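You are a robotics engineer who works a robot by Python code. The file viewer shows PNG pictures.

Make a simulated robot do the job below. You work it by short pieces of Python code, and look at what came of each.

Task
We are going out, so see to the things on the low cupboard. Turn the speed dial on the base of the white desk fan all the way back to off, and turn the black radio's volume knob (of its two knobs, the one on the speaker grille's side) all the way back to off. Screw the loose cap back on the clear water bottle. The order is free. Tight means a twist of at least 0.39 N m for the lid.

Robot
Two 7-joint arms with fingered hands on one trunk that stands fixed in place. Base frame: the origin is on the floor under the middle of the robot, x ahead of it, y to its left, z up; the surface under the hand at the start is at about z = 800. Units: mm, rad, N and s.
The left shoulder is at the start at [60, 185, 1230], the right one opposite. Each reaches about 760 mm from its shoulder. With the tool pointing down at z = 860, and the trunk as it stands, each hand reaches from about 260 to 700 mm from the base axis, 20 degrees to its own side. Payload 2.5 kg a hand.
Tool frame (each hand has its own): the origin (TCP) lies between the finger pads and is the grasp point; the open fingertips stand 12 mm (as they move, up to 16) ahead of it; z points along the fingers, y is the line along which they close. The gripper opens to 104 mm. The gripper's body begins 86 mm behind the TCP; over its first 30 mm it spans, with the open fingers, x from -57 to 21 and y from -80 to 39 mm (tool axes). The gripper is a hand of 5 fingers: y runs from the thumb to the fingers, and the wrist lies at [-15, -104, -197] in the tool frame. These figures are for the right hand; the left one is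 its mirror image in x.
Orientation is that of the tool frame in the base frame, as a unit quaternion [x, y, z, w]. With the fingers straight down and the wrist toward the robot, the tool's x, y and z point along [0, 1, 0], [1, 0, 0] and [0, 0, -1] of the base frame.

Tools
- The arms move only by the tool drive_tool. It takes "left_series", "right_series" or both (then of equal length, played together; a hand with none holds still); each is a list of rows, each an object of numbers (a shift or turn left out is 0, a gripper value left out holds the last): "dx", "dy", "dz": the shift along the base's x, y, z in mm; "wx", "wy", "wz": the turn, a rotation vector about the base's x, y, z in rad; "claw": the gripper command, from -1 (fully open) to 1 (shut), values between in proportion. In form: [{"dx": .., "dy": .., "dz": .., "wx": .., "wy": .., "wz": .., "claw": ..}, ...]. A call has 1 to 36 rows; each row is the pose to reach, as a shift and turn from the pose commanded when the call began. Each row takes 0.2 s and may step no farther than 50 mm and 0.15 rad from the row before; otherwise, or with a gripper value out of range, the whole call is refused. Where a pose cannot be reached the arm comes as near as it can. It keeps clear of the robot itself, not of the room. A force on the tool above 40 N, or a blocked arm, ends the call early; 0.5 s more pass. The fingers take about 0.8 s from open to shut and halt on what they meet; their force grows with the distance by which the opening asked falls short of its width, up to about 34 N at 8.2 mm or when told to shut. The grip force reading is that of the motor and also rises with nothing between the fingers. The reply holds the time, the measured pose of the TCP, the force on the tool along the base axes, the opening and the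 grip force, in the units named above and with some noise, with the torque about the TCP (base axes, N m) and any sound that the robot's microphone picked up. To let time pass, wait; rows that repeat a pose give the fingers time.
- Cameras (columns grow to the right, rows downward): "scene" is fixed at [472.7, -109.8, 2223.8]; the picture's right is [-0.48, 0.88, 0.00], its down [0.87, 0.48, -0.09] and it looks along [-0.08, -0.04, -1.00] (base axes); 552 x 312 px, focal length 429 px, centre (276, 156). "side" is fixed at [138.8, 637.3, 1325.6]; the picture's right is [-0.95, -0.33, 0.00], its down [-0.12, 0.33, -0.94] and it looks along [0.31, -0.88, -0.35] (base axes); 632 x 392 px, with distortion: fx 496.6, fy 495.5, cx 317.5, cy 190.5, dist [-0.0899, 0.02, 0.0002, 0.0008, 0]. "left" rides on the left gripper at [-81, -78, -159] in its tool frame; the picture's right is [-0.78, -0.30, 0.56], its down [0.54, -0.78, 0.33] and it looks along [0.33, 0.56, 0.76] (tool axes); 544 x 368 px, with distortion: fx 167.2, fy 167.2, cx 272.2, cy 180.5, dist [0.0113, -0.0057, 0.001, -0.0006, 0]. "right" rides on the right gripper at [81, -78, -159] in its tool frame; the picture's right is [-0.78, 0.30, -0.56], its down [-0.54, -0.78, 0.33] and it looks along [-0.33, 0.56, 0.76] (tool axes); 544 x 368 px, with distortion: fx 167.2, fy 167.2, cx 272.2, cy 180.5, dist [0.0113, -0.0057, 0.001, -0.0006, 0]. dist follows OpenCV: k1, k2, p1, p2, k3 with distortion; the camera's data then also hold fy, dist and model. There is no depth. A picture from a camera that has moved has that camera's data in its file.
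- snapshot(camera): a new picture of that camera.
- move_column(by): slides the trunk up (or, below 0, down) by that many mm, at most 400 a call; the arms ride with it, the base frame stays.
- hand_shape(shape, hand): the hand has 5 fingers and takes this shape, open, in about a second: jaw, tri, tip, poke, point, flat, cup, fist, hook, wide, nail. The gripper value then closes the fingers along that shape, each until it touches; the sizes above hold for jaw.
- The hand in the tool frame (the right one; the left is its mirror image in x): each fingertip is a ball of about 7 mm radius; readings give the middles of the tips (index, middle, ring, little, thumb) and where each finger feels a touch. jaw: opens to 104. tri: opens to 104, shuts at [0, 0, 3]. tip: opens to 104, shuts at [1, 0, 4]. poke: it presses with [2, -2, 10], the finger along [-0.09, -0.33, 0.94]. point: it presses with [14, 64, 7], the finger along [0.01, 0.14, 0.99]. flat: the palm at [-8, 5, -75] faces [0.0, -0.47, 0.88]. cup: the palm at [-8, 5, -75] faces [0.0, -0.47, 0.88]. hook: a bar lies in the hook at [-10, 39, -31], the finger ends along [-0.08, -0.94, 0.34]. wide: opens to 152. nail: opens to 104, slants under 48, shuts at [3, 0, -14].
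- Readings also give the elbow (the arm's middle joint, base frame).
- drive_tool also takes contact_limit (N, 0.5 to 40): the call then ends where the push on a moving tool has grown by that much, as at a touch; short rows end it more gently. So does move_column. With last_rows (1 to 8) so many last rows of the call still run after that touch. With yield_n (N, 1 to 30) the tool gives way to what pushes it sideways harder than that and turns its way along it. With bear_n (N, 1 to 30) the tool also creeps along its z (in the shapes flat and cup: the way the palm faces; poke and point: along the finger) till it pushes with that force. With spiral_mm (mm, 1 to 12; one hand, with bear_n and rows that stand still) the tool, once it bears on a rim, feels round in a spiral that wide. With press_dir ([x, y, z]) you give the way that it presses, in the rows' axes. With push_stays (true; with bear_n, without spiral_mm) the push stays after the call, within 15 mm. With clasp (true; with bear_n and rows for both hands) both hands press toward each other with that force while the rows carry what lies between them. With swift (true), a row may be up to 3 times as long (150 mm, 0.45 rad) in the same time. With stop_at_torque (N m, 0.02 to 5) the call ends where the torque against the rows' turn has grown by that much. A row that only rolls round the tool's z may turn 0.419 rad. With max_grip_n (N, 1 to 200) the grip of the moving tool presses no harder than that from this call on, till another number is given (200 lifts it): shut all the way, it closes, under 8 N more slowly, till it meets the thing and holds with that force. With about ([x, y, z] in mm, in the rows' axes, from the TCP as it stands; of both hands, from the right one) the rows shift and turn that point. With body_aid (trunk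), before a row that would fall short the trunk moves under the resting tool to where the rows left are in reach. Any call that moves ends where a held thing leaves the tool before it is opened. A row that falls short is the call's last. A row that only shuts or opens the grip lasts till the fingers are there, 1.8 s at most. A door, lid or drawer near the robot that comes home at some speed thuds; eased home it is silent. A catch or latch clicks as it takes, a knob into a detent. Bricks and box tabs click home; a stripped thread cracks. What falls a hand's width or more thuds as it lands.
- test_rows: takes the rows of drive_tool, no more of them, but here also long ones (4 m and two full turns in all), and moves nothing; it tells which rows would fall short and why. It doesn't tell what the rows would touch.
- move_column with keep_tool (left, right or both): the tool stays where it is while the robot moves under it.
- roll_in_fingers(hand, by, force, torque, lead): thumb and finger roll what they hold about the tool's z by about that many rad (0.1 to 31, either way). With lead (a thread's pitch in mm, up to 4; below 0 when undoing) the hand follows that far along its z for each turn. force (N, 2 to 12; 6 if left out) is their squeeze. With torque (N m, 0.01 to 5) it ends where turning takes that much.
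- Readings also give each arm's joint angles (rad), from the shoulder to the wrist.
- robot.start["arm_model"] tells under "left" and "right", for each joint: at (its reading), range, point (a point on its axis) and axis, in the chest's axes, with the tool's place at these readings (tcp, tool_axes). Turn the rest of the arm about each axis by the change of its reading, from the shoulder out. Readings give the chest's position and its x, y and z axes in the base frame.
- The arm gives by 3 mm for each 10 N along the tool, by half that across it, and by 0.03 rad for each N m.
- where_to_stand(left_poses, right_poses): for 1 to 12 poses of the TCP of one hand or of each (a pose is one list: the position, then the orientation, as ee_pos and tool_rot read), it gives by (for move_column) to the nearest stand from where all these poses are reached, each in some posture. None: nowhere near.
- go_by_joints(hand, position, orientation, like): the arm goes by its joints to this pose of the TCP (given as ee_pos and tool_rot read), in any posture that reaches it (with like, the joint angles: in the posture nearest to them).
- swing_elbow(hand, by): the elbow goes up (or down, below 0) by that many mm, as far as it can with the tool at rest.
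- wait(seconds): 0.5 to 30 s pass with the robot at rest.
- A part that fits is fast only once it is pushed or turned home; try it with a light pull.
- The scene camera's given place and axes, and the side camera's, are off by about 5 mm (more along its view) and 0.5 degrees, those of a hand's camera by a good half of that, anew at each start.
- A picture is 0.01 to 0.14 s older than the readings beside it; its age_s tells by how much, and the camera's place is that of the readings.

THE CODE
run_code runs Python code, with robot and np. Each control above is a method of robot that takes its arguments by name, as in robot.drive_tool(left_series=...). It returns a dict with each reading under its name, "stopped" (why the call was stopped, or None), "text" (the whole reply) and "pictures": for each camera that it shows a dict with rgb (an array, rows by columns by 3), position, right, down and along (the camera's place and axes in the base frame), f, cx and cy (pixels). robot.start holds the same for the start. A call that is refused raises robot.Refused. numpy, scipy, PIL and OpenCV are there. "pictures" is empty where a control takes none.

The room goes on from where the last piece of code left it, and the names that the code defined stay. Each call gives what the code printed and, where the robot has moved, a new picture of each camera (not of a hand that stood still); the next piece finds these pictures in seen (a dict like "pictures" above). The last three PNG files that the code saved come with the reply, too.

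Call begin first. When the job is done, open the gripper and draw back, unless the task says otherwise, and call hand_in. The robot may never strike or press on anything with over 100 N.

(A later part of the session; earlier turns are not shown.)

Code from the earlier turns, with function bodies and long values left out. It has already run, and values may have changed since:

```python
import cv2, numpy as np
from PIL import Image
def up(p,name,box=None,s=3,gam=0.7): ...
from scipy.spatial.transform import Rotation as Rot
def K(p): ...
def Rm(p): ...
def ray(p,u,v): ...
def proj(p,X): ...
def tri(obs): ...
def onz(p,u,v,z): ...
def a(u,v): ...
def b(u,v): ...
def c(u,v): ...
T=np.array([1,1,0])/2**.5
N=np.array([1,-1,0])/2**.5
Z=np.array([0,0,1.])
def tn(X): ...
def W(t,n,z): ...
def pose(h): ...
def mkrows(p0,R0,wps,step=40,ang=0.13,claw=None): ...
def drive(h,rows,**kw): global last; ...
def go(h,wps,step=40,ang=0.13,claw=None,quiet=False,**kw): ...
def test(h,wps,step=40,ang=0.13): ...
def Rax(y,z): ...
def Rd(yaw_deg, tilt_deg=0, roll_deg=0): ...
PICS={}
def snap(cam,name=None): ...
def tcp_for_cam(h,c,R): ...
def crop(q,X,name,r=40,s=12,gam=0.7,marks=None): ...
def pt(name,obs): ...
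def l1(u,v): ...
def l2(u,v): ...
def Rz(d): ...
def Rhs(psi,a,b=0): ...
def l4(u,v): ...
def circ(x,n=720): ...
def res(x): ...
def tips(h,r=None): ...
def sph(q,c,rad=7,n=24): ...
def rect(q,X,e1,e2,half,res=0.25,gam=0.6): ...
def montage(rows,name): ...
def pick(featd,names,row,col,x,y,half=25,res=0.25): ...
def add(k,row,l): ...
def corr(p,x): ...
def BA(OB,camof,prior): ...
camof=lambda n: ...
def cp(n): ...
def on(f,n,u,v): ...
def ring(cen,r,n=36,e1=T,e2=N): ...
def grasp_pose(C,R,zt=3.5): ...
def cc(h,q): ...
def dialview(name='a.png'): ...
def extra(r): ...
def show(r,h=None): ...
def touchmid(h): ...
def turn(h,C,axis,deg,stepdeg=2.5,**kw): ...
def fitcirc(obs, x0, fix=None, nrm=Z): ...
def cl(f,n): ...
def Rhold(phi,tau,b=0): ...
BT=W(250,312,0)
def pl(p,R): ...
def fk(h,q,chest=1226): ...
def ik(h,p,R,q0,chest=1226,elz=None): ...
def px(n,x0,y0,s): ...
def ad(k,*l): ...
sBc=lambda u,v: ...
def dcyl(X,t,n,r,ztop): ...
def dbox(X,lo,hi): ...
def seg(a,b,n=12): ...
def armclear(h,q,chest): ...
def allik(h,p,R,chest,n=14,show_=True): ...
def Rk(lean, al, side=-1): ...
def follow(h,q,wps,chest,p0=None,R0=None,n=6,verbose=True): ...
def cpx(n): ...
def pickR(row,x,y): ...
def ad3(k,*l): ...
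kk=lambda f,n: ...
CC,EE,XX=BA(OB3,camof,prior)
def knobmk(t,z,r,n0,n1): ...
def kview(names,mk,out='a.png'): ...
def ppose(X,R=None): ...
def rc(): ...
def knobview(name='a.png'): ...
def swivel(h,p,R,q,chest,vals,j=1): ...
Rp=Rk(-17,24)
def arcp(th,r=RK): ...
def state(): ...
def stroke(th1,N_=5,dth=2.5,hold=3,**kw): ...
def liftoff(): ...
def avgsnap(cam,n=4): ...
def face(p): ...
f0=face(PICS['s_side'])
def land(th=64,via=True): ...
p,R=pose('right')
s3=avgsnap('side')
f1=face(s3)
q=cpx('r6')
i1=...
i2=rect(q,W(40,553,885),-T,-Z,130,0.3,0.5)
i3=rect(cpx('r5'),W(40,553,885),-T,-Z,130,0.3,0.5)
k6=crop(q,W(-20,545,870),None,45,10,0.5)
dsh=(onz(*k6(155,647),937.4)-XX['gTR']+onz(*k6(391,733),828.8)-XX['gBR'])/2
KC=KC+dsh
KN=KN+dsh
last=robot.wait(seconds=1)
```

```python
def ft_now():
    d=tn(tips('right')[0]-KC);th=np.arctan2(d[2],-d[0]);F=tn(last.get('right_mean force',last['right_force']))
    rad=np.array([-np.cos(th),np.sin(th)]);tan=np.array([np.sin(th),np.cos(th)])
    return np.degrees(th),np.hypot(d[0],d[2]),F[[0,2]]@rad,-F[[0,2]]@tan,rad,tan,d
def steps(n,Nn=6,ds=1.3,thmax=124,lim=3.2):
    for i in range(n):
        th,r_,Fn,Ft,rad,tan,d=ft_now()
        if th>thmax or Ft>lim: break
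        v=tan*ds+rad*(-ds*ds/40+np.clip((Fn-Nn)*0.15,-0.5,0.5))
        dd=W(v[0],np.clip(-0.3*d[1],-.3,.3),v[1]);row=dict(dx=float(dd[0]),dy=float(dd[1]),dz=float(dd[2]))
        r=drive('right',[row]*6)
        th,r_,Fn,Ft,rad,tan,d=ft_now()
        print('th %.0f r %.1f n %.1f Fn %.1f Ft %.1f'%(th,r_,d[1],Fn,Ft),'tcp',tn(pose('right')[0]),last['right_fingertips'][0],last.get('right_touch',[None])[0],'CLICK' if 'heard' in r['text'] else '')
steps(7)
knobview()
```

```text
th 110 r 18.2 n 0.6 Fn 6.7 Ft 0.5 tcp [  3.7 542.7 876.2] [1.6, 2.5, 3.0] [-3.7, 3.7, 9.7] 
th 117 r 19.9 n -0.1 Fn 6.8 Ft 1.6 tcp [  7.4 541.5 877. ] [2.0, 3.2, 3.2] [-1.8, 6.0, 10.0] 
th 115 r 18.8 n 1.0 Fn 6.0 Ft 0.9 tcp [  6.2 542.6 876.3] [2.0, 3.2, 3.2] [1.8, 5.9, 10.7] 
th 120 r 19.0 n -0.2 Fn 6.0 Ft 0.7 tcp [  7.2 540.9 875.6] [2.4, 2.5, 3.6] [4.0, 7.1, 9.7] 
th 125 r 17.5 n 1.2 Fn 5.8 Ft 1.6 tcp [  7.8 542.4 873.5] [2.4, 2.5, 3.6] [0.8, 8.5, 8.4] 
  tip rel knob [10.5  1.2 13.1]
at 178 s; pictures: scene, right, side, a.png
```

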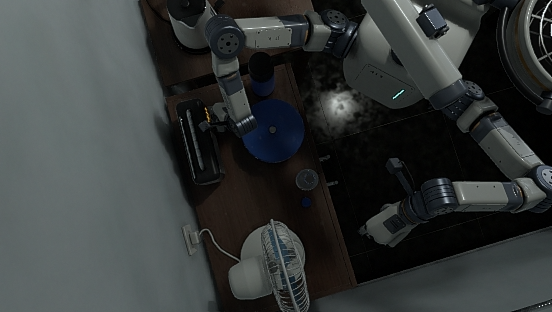

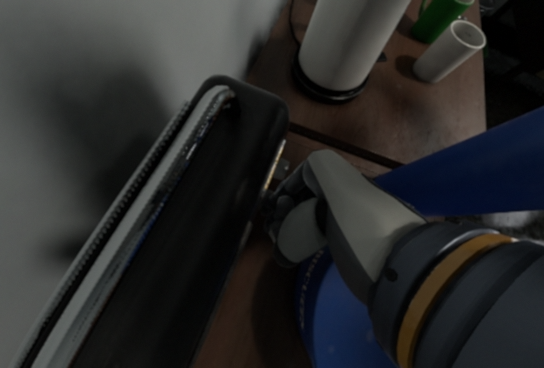

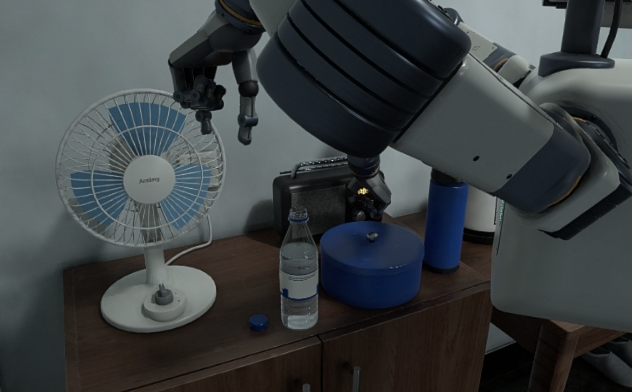

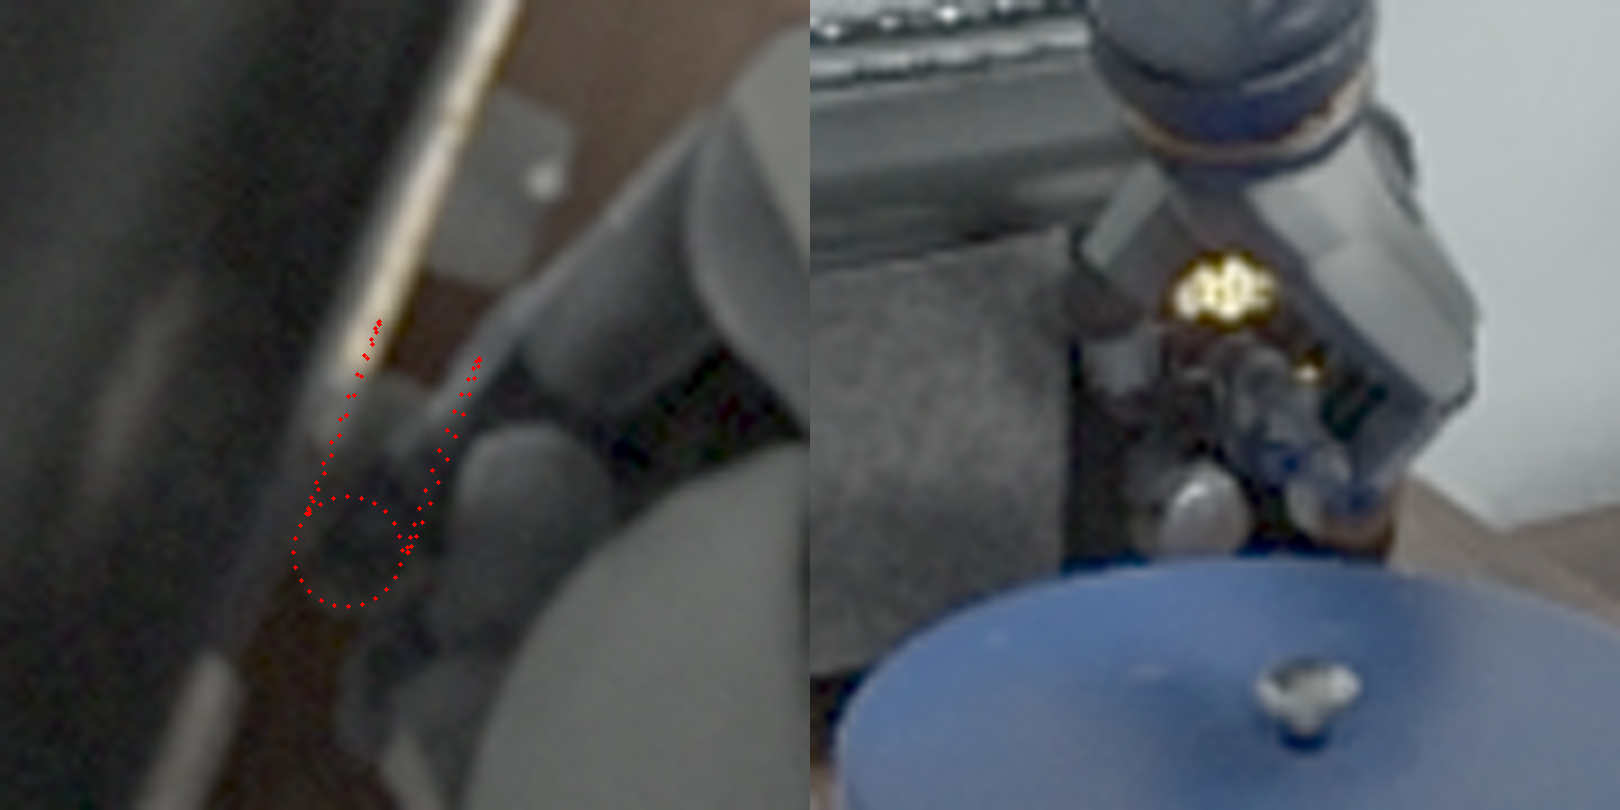

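```python
liftoff()
go('right',[(ppose(KN+W(8,-6,50)),Rp)],step=15,quiet=True)
go('right',[(ppose(KN+W(20,-45,125),Rk(-17,38)),Rk(-17,38))],step=15);rc()
s4=avgsnap('side',8)
f2=face(s4);Image.fromarray(np.hstack([f0,f1,f2])).save('a.png')
```

```text
tip [10.2  1.2 14.3] theta 125 r 17.5 F tnz [ 2.1 -0.1  5.7] ft [2.4, 2.5, 3.6] touch [[0.8, 8.5, 8.4], None, None, None, None]
t 181.5 stopped: None
  right tnz [ 17.6 495.6 984.1] F [0.4, 0.2, 0.0] M [0.0, -0.01, 0.01] w 0.0 gf 0.1 elbow [-131.   406.1 1311.6] J [-0.705, 2.309, 0.415, 2.309, -1.761, 1.497, 0.75]
  >> ["right joints allow a turn about the tool's z of: [3.491, -0.873]"]
  clear {'flask': ('wrist', 59)} chest 1181.7
at 181 s; pictures: scene, right, side, a.png
```

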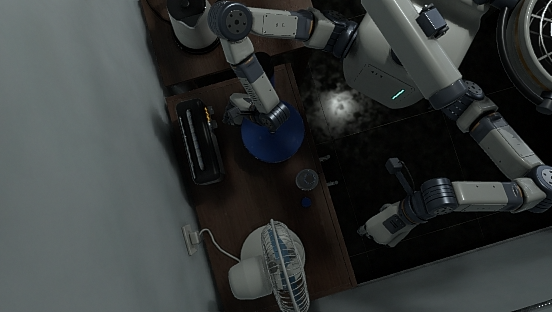

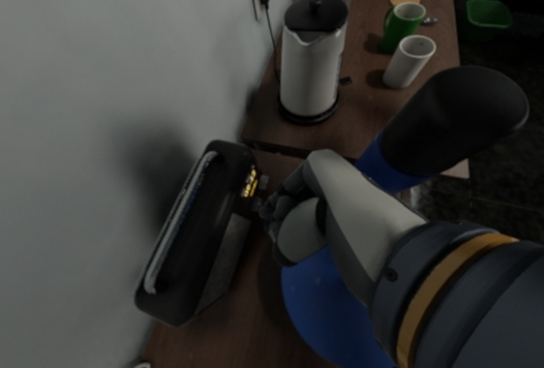

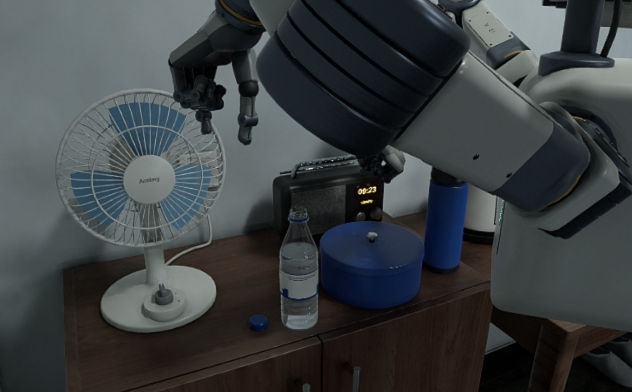

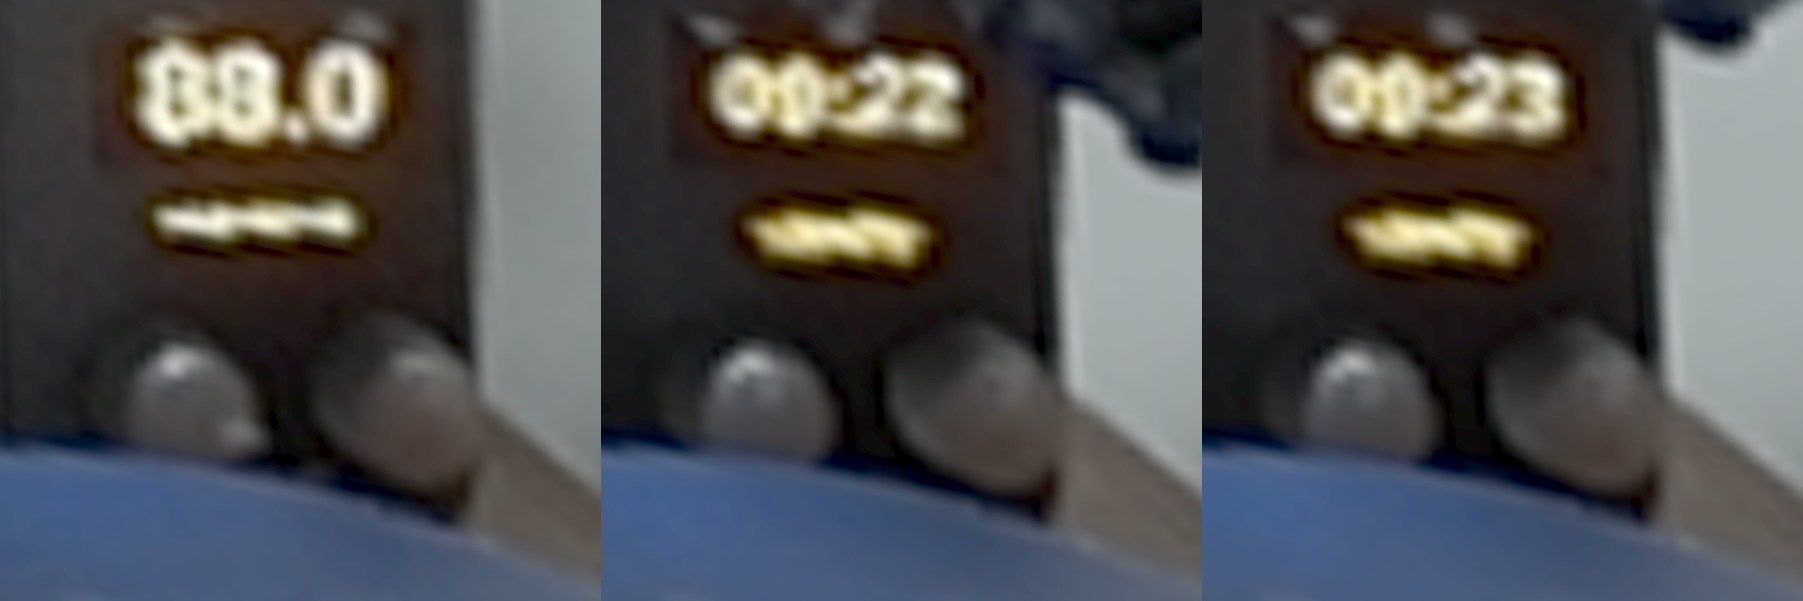

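```python
ims=[]
for i,(off,al) in enumerate([((-10,-42,55),30),((0,-45,60),40)]):
    R=Rk(-17,al);p=ppose(KN+W(*off),R)
    q_=follow('right',np.array(last['right_joint angles']),[(p,R)],last['chest position'][2])
    go('right',[(p,R)],step=12,contact_limit=3,quiet=True);rc()
    PICS['r%d'%(7+i)]=avgsnap('right',8);q=cpx('r%d'%(7+i))
    ims.append(rect(q,W(-28,539,868),-T,-N,45,0.1,0.55))
Image.fromarray(np.hstack(ims)).save('a.png')
Image.fromarray(np.hstack([rect(cpx(n),W(-36,539,868),-T,-N,45,0.1,0.55) for n in ('r4','r5')])).save('b.png')
```

```text
[-0.8  2.2  0.3  2.3 -1.9  1.4  0.7] 0.0 el [-152.  419. 1277.] wr [  38.  388. 1101.] {'flask': ('wrist', 34)}
  clear {'flask': ('wrist', 33)} chest 1181.7
   [-1.   2.3  0.3  2.3 -2.   1.4  1. ] 0.0 el [-110.  427. 1275.] wr [  54.  358. 1084.] {'flask': ('wrist', 38), 'pot': ('wrist', 69)}
  clear {'flask': ('wrist', 38), 'pot': ('wrist', 68)} chest 1181.7
at 186 s; pictures: scene, right, side, a.png, b.png
```

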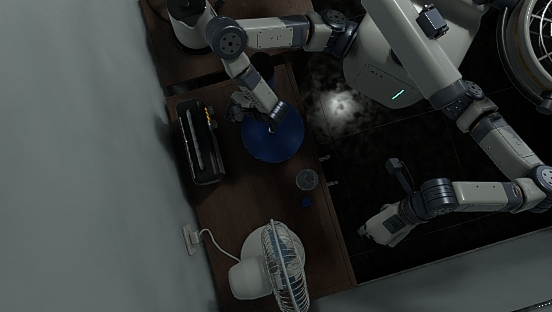

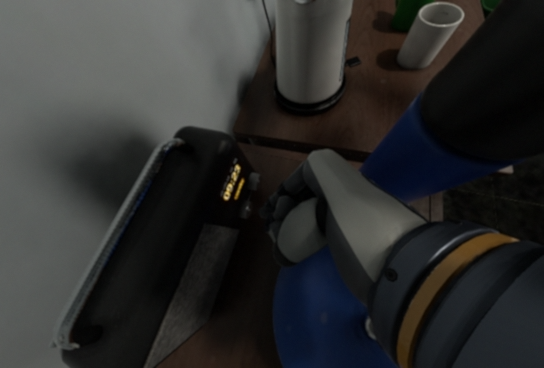

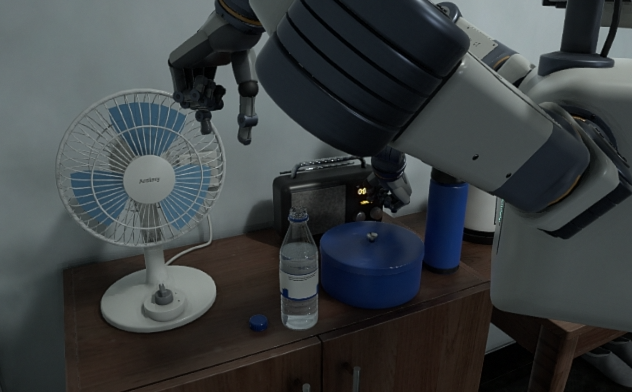

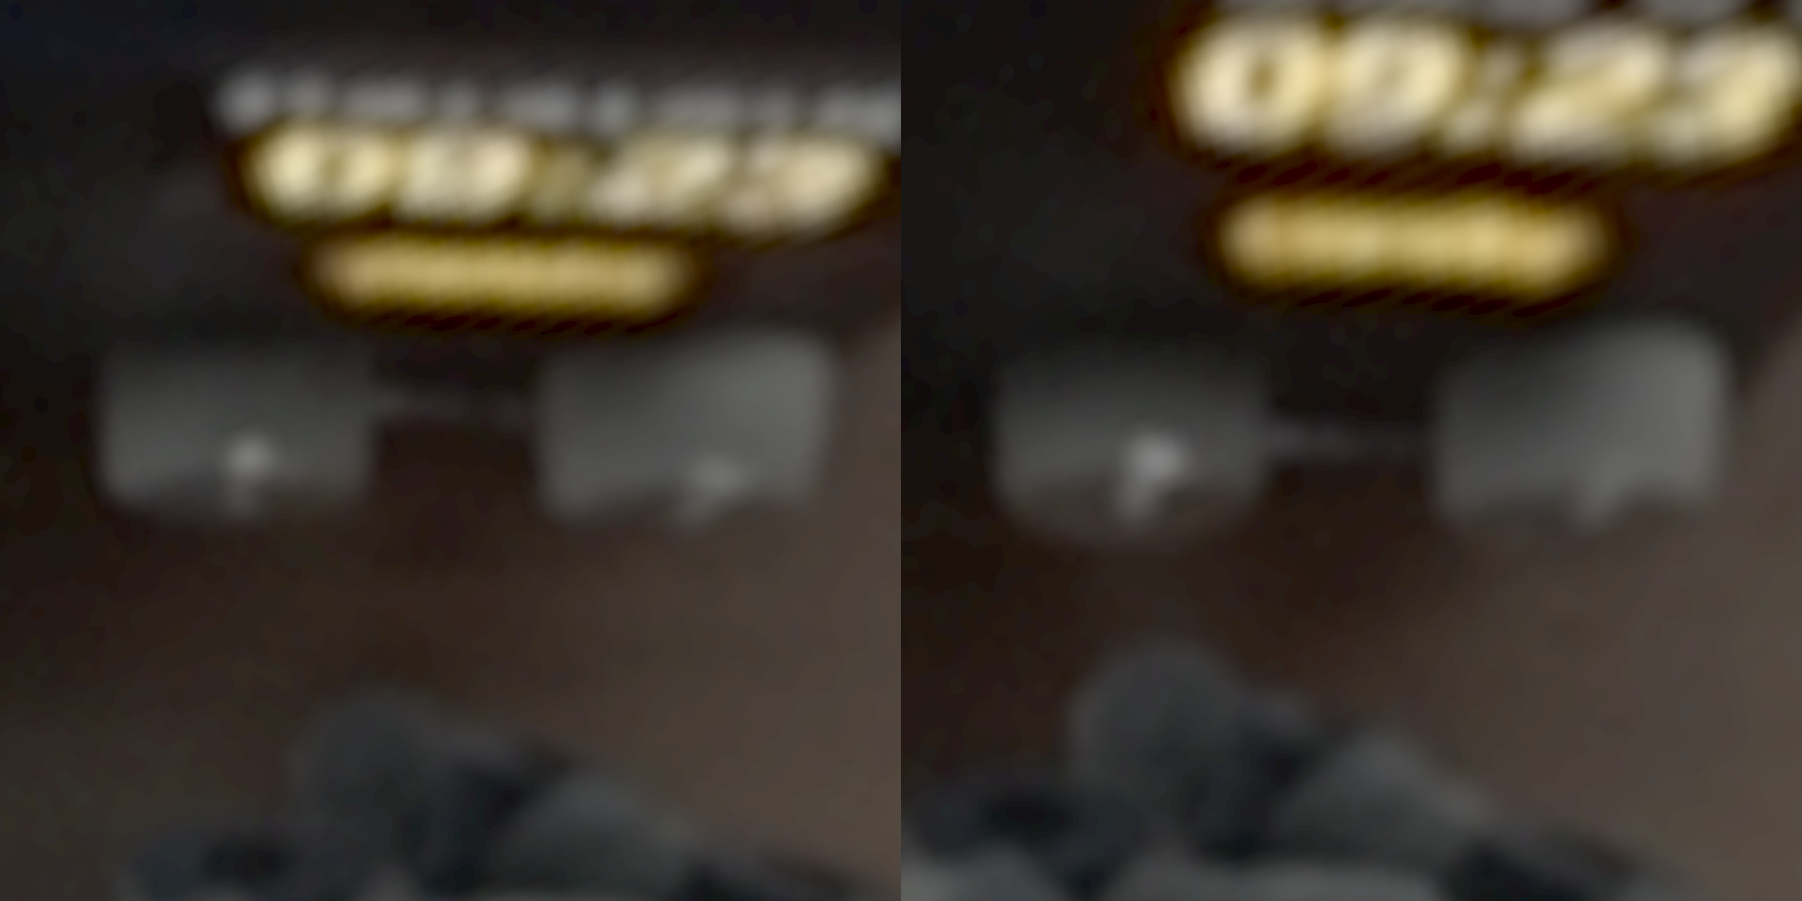

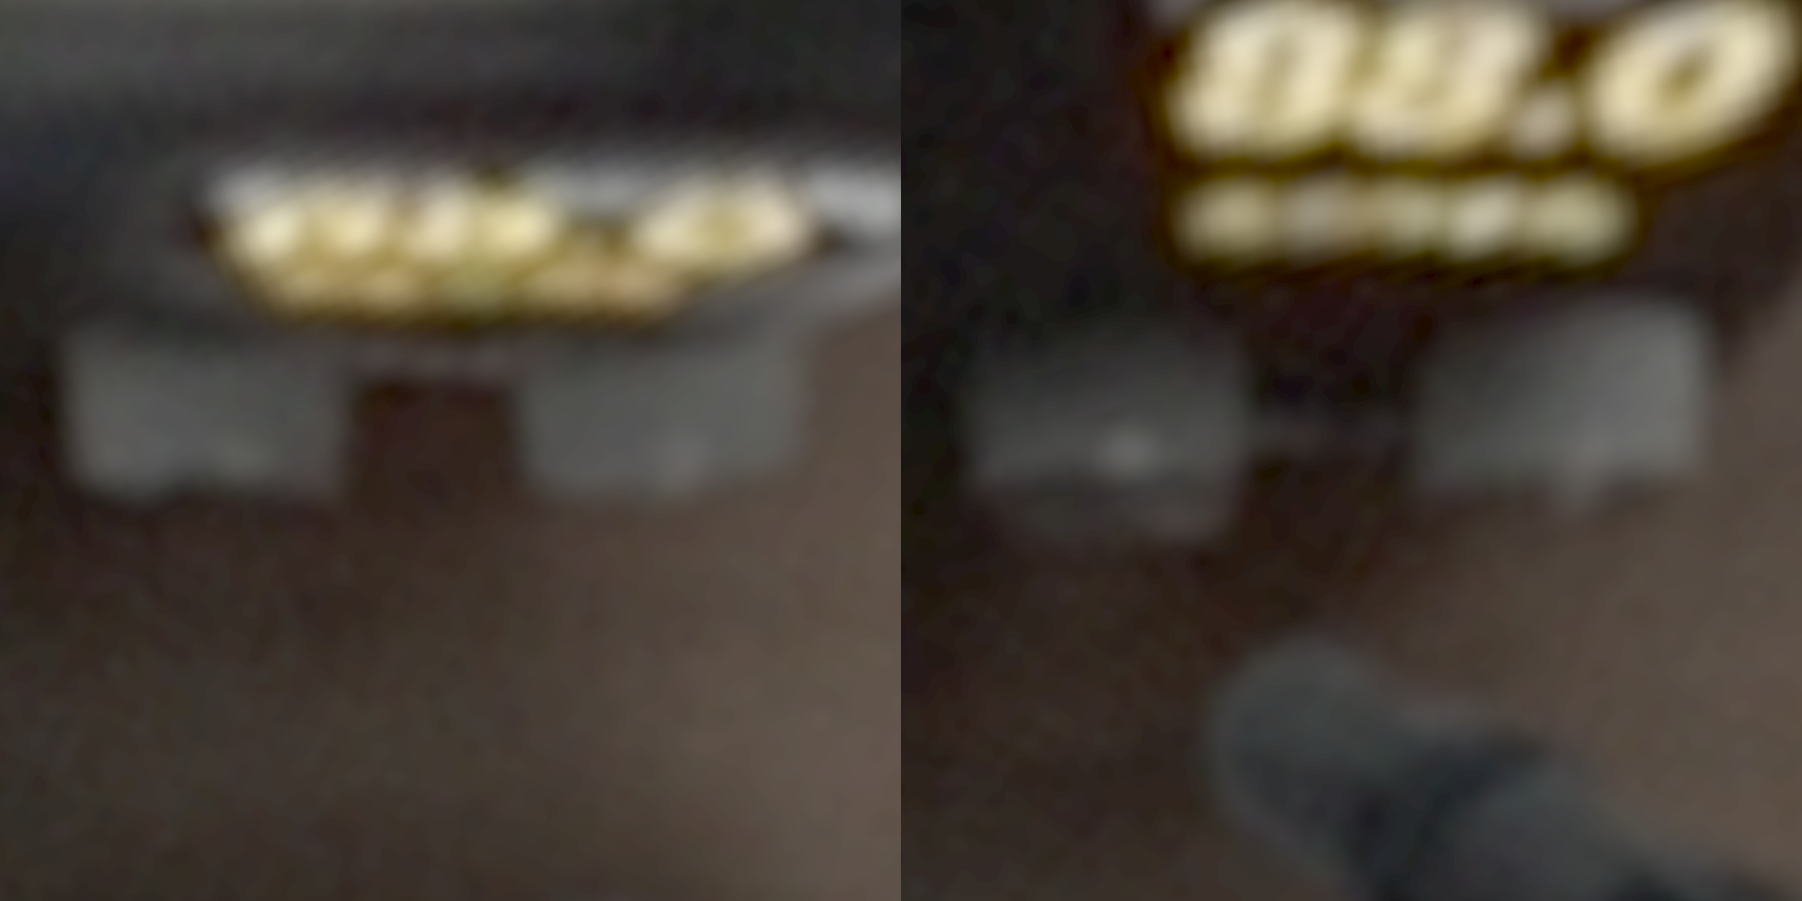

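```python
go('right',[(W(30,495,1020),Rk(-17,28)),(W(20,490,1110),Rk(-20,20))],step=25);rc()
def lc(): 
    q=np.array(last['left_joint angles']);print('  clear',armclear('left',q,last['chest position'][2]),'chest',last['chest position'][2])
CAP=W(319,329,0)
Rc=Rd(-55)
# bottle in the tool frame at the pick
for yaw in (-45,-55,-65):
    R=Rd(yaw);print(yaw,R.inv().apply(BT-CAP))
wps=[(W(385,270,1080),Rc),(W(350,320,950),Rc),(CAP+Z*880,Rc),(CAP+Z*812,Rc)]
np.set_printoptions(precision=2,suppress=True)
follow('left',np.array(last['left_joint angles']),wps,last['chest position'][2])
np.set_printoptions(precision=1,suppress=True)
test('left',wps)
```

```text
t 188.1 stopped: None
  right tnz [  20.2  489.  1112. ] F [0.4, 0.0, -1.2] M [0.01, -0.02, -0.01] w 0.0 gf 0.0 elbow [-199.6  368.3 1329.1] J [-0.269, 2.162, 0.538, 2.065, -1.285, 1.772, 0.079]
  >> ["right joints allow a turn about the tool's z of: [3.491, -0.175]"]
  clear {} chest 1181.6
-45 [-69. -17.   0.]
-55 [-70.9  -4.8   0. ]
-65 [-70.7   7.6   0. ]
   [ 1.91  0.83 -1.67  1.76  1.84 -1.03 -0.03] 0.0 el [ 436.  -88. 1245.] wr [ 418.  170. 1277.] {}
   [ 1.67  0.64 -1.83  1.73  1.52 -0.72  0.17] 0.0 el [ 437.  -30. 1200.] wr [ 383.  220. 1147.] {'bottle': ('wrist', 74), 'fan': ('wrist', 76)}
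   [ 1.53  0.54 -1.89  1.71  1.24 -0.61  0.38] 0.0 el [ 430.   -4. 1165.] wr [ 352.  229. 1077.] {'bottle': ('wrist', 29), 'fan': ('wrist', 67)}
   [ 1.37  0.48 -1.94  1.57  1.11 -0.5   0.4 ] 0.0 el [ 421.    6. 1126.] wr [ 352.  229. 1009.] {'bottle': ('wrist', 17), 'fan': ('wrist', 67)}
every row is in reach
left fingertips at the last pose, as now bent (base frame): [[477.0, -35.0, 808.0], [462.0, 0.0, 859.0], [474.0, 12.0, 868.0], [483.0, 19.0, 874.0], [438.0, 20.0, 809.0]]
at 188 s; pictures: scene, right, side
```

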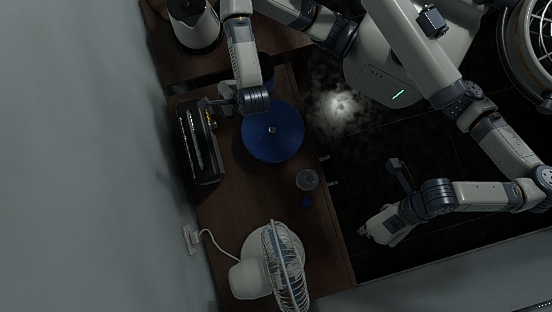

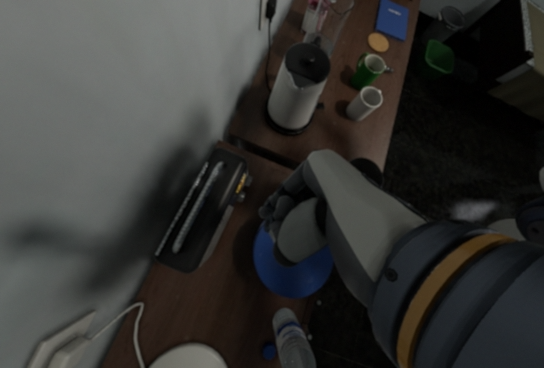

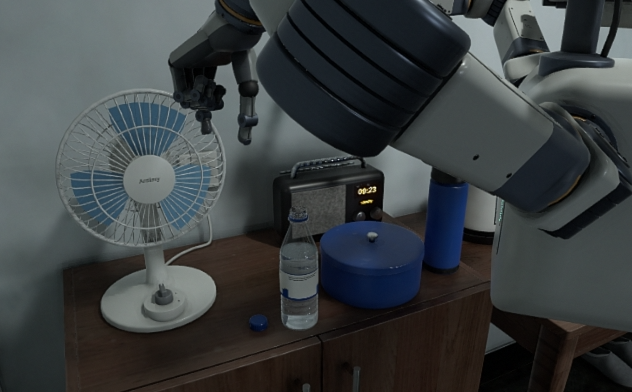

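```python
Rc=Rd(-65)
go('left',[(W(385,275,1080),Rc)],step=30);lc()
go('left',[(W(360,320,950),Rc)],step=25,contact_limit=4);lc()
go('left',[(CAP+W(12,0,865),Rc)],step=15,contact_limit=3);lc()
q=cc('left',snap('left','l12'))
i1=rect(q,CAP+Z*815.5,-T,-N,30,0.1,0.5)
montage([[i1]],'a.png')
tp=tips('left')
crop(q,CAP+Z*830,'b.png',50,10,0.5,marks=np.vstack([ring(CAP+Z*815.5,15.5),ring(CAP+Z*800,15.5),sph(q,tp[0]),sph(q,tp[4])]));
```

```text
t 190.0 stopped: None
  left tnz [ 381.5  277.5 1080.8] F [0.2, 0.0, -0.1] M [0.01, 0.0, -0.01] w 53.5 gf 0.1 elbow [ 437.   -75.  1237.5] J [1.866, 0.787, -1.632, 1.656, 1.969, -1.073, -0.293]
  >> ["left joints allow a turn about the tool's z of: [1.396, -3.316]"]
  clear {} chest 1181.0
t 195.9 stopped: None
  left tnz [362.7 318.1 948.8] F [0.2, 0.4, -0.3] M [0.01, -0.02, -0.03] w 53.5 gf 0.1 elbow [ 437.5  -31.6 1186. ] J [1.616, 0.649, -1.759, 1.621, 1.744, -0.771, -0.239]
  >> ["left joints allow a turn about the tool's z of: [1.396, -3.142]"]
  clear {'fan': ('wrist', 74)} chest 1181.1
t 200.0 stopped: None
  left tnz [330.3 328.6 864.9] F [-0.5, -0.3, -0.9] M [0.0, 0.0, -0.03] w 53.5 gf 0.0 elbow [ 431.3   -5.6 1150.3] J [1.466, 0.532, -1.857, 1.569, 1.552, -0.595, -0.117]
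  >> ["left joints allow a turn about the tool's z of: [1.222, 0.0]"]
  clear {'bottle': ('wrist', 39), 'fan': ('wrist', 62)} chest 1181.5
at 200 s; pictures: scene, left, side, a.png, b.png
```

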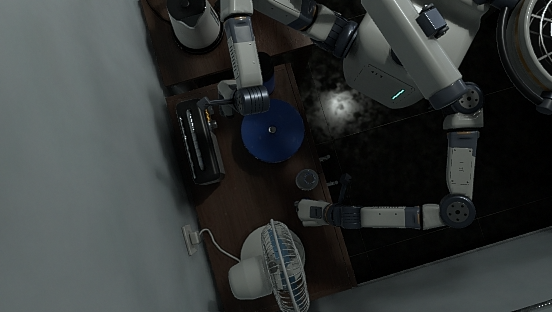

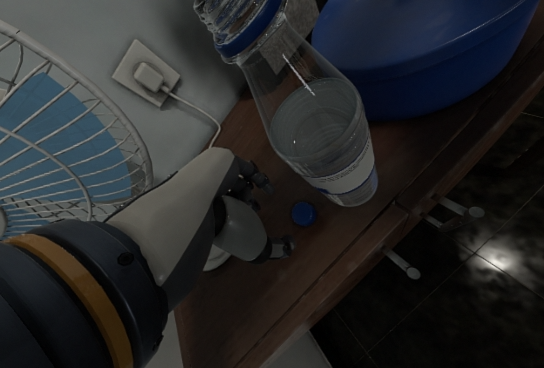

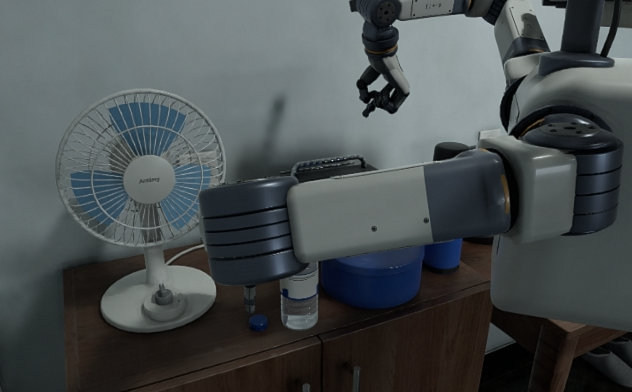

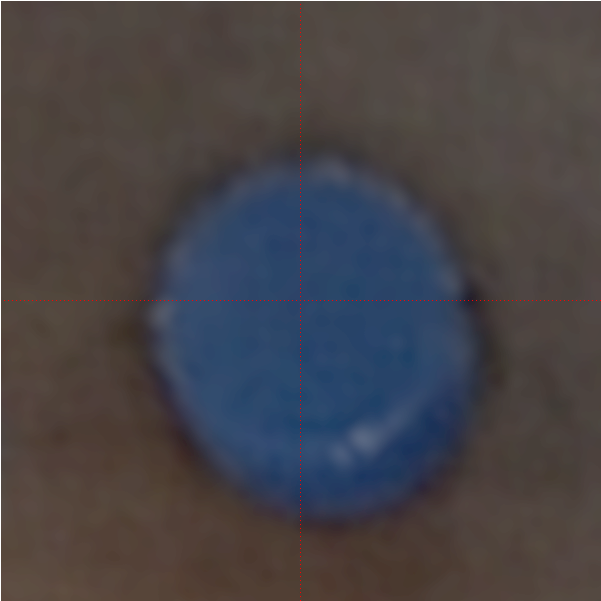

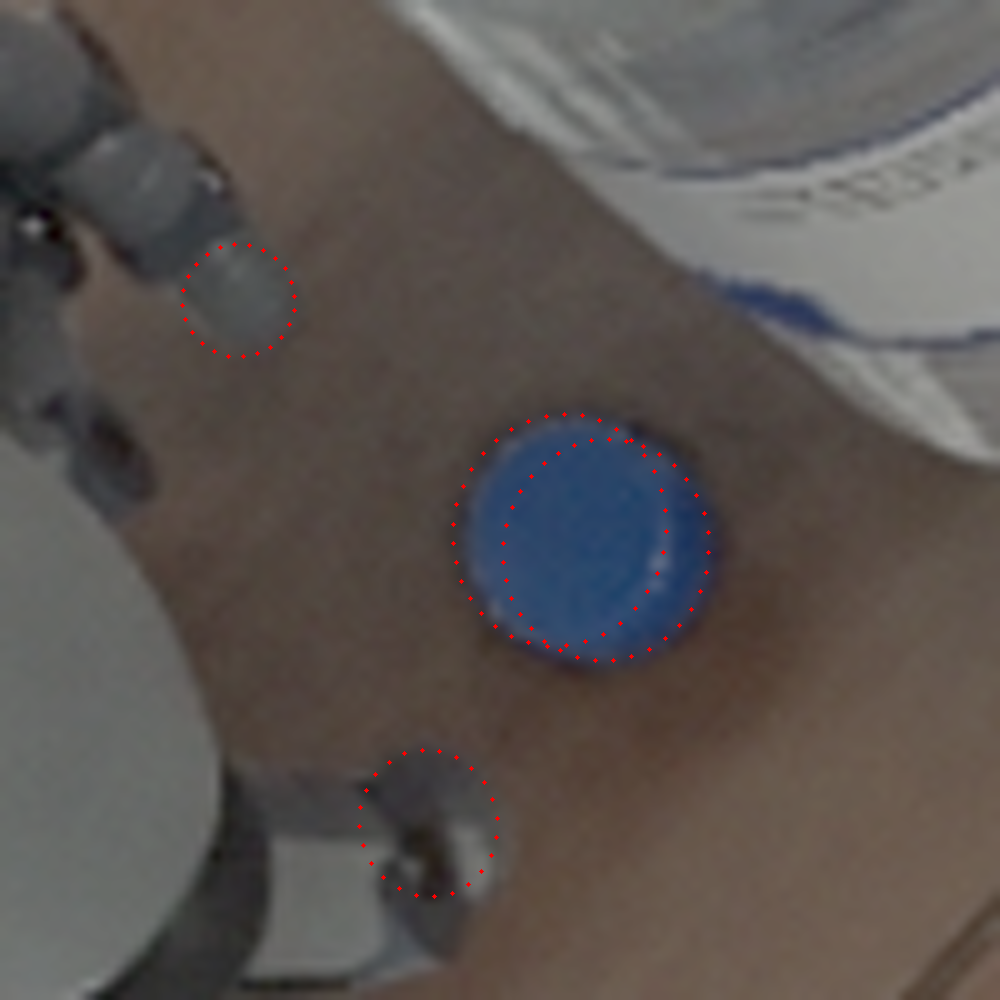

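```python
def meanpose(h,n=4):
    global last
    ps=[];qs=[];fs=[]
    for i in range(n):
        last=robot.wait(seconds=0.5);ps.append(last[h+'_ee_pos']);qs.append(last[h+'_tool_rot']);fs.append(last[h+'_fingertips'])
    last[h+'_ee_pos']=np.mean(ps,0);last[h+'_tool_rot']=Rot.from_quat(qs).mean().as_quat();last[h+'_fingertips']=np.mean(fs,0)
    return pose(h)
CAP=W(318.4,328.3,0)
go('left',[(CAP+Z*828,Rc)],step=8,contact_limit=2.5)
meanpose('left')
go('left',[(CAP+Z*812.8,Rc)],step=3,contact_limit=2.5)
p,R=meanpose('left');print(tn(p),np.degrees((R*Rc.inv()).as_rotvec()),[tn(x) for x in tips('left')[[0,4]]])
q=cc('left',snap('left','l13'));tp=tips('left')
crop(q,CAP+Z*810,'b.png',45,11,0.5,marks=np.vstack([ring(CAP+Z*815.5,15.5),ring(CAP+Z*800,15.5),sph(q,tp[0]),sph(q,tp[4])]));
```

```text
t 202.1 stopped: None
  left tnz [318.7 328.2 827.9] F [-0.6, 0.3, -0.6] M [0.01, -0.03, 0.0] w 53.5 gf 0.1 elbow [ 420.9    4.2 1132.8] J [1.407, 0.489, -1.909, 1.534, 1.468, -0.513, -0.061]
  >> ["left joints allow a turn about the tool's z of: [0.0, 0.0]"]
t 205.7 stopped: None
  left tnz [318.7 329.6 813.6] F [0.9, -0.4, 0.0] M [-0.01, -0.01, 0.0] w 53.5 gf 0.1 elbow [ 423.3    5.6 1125.7] J [1.365, 0.48, -1.909, 1.499, 1.471, -0.483, -0.103]
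  >> ["left joints allow a turn about the tool's z of: [0.0, 0.0]"]
[318.6 329.5 813.6] [-0.2 -0.2 -0.4] [array([307.5, 360.3, 810.1]), array([330. , 297.6, 810.6])]
at 208 s; pictures: scene, left, side, b.png
```

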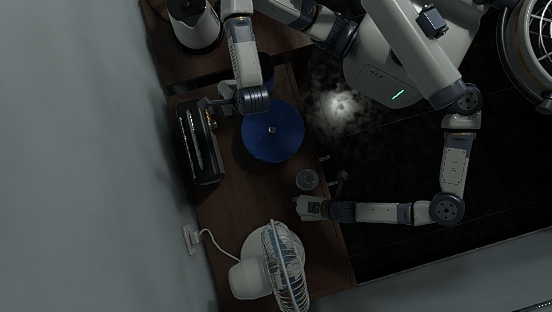

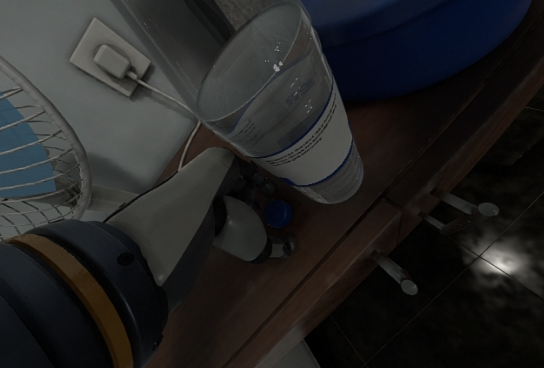

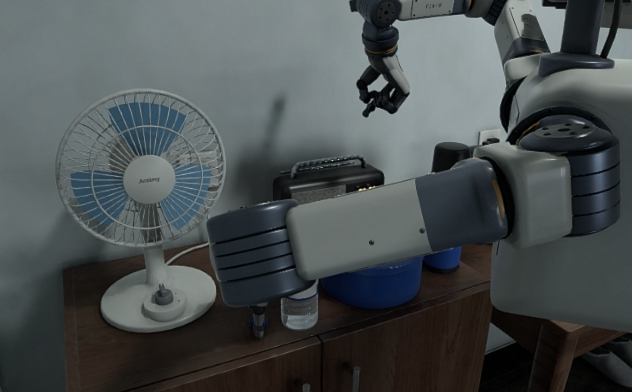

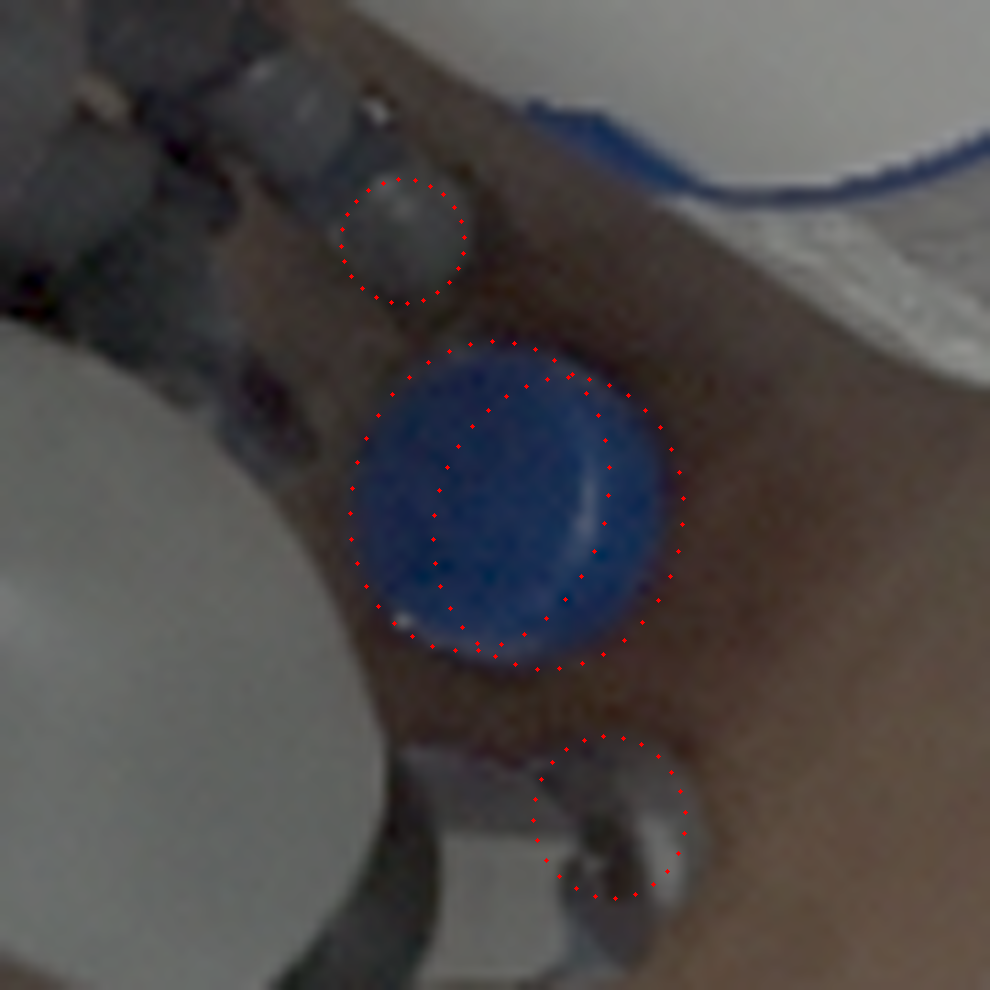

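```python
r=drive('left',[dict(dz=-1.),dict(dz=-2.,dx=-0.3,dy=0.5),dict(dz=-2.,dx=-0.3,dy=0.5)],contact_limit=2.5);show(r,'left')
r=drive('left',[dict(claw=0.25),dict(claw=1.0),dict(claw=1.0)],max_grip_n=10);show(r,'left')
p,R=meanpose('left');print(tn(p),last['left_fingertips'][[0,4]],last.get('left_touch'))
Pgrasp=(p,R)
q=cc('left',snap('left','l14'));tp=tips('left')
i1=crop(q,p,None,35,11,0.5,marks=np.vstack([sph(q,tp[0]),sph(q,tp[4])])).im
go('left',[(p+Z*8,R),(p+Z*30+T*5,R)],step=6)
q=cc('left',snap('left','l15'));tp=tips('left')
i2=crop(q,pose('left')[0],None,35,11,0.5,marks=np.vstack([sph(q,tp[0]),sph(q,tp[4])])).im
Image.fromarray(np.hstack([i1,i2])).save('a.png')
```

```text
t 208.5 stopped: None
  left tnz [318.6 328.4 812.2] F [0.8, -0.3, 3.6] M [0.04, 0.04, -0.03] w 53.0 gf 0.1 elbow [ 421.9    6.8 1122.2] J [1.361, 0.48, -1.909, 1.497, 1.471, -0.482, -0.105]
  >> ['left_touch: [-, -, -, -, [-2.8, -37.3, 11.9]]', "left joints allow a turn about the tool's z of: [0.0, 0.0]"]
t 209.6 stopped: None
  left tnz [318.5 328.5 812.7] F [-0.3, 0.0, 4.4] M [0.09, 0.1, 0.03] w 26.2 gf 0.6 elbow [ 421.9    6.8 1122.2] J [1.363, 0.482, -1.908, 1.499, 1.471, -0.482, -0.105]
  >> ['left_touch: [[1.0, 14.3, 3.7], -, -, -, [-3.1, -25.5, 11.0]]', "left joints allow a turn about the tool's z of: [0.0, 0.0]"]
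[317.9 327.4 811.4] [[ -0.1  17.9   3.8]
 [ -0.2 -21.7   3.4]] [[-0.3, 14.5, 5.5], None, None, None, [0.1, -18.9, 4.2]]
t 213.2 stopped: None
  left tnz [323.7 327.8 841.7] F [-0.6, 0.2, -0.2] M [0.0, 0.0, -0.03] w 23.9 gf 9.5 elbow [ 425.2   -1.9 1138.1] J [1.417, 0.515, -1.876, 1.552, 1.503, -0.543, -0.105]
  >> ['left_touch: [[-0.1, 13.9, 4.1], -, -, -, [0.4, -17.2, 3.2]]', "left joints allow a turn about the tool's z of: [0.0, 0.0]"]
at 213 s; pictures: scene, left, side, a.png
```

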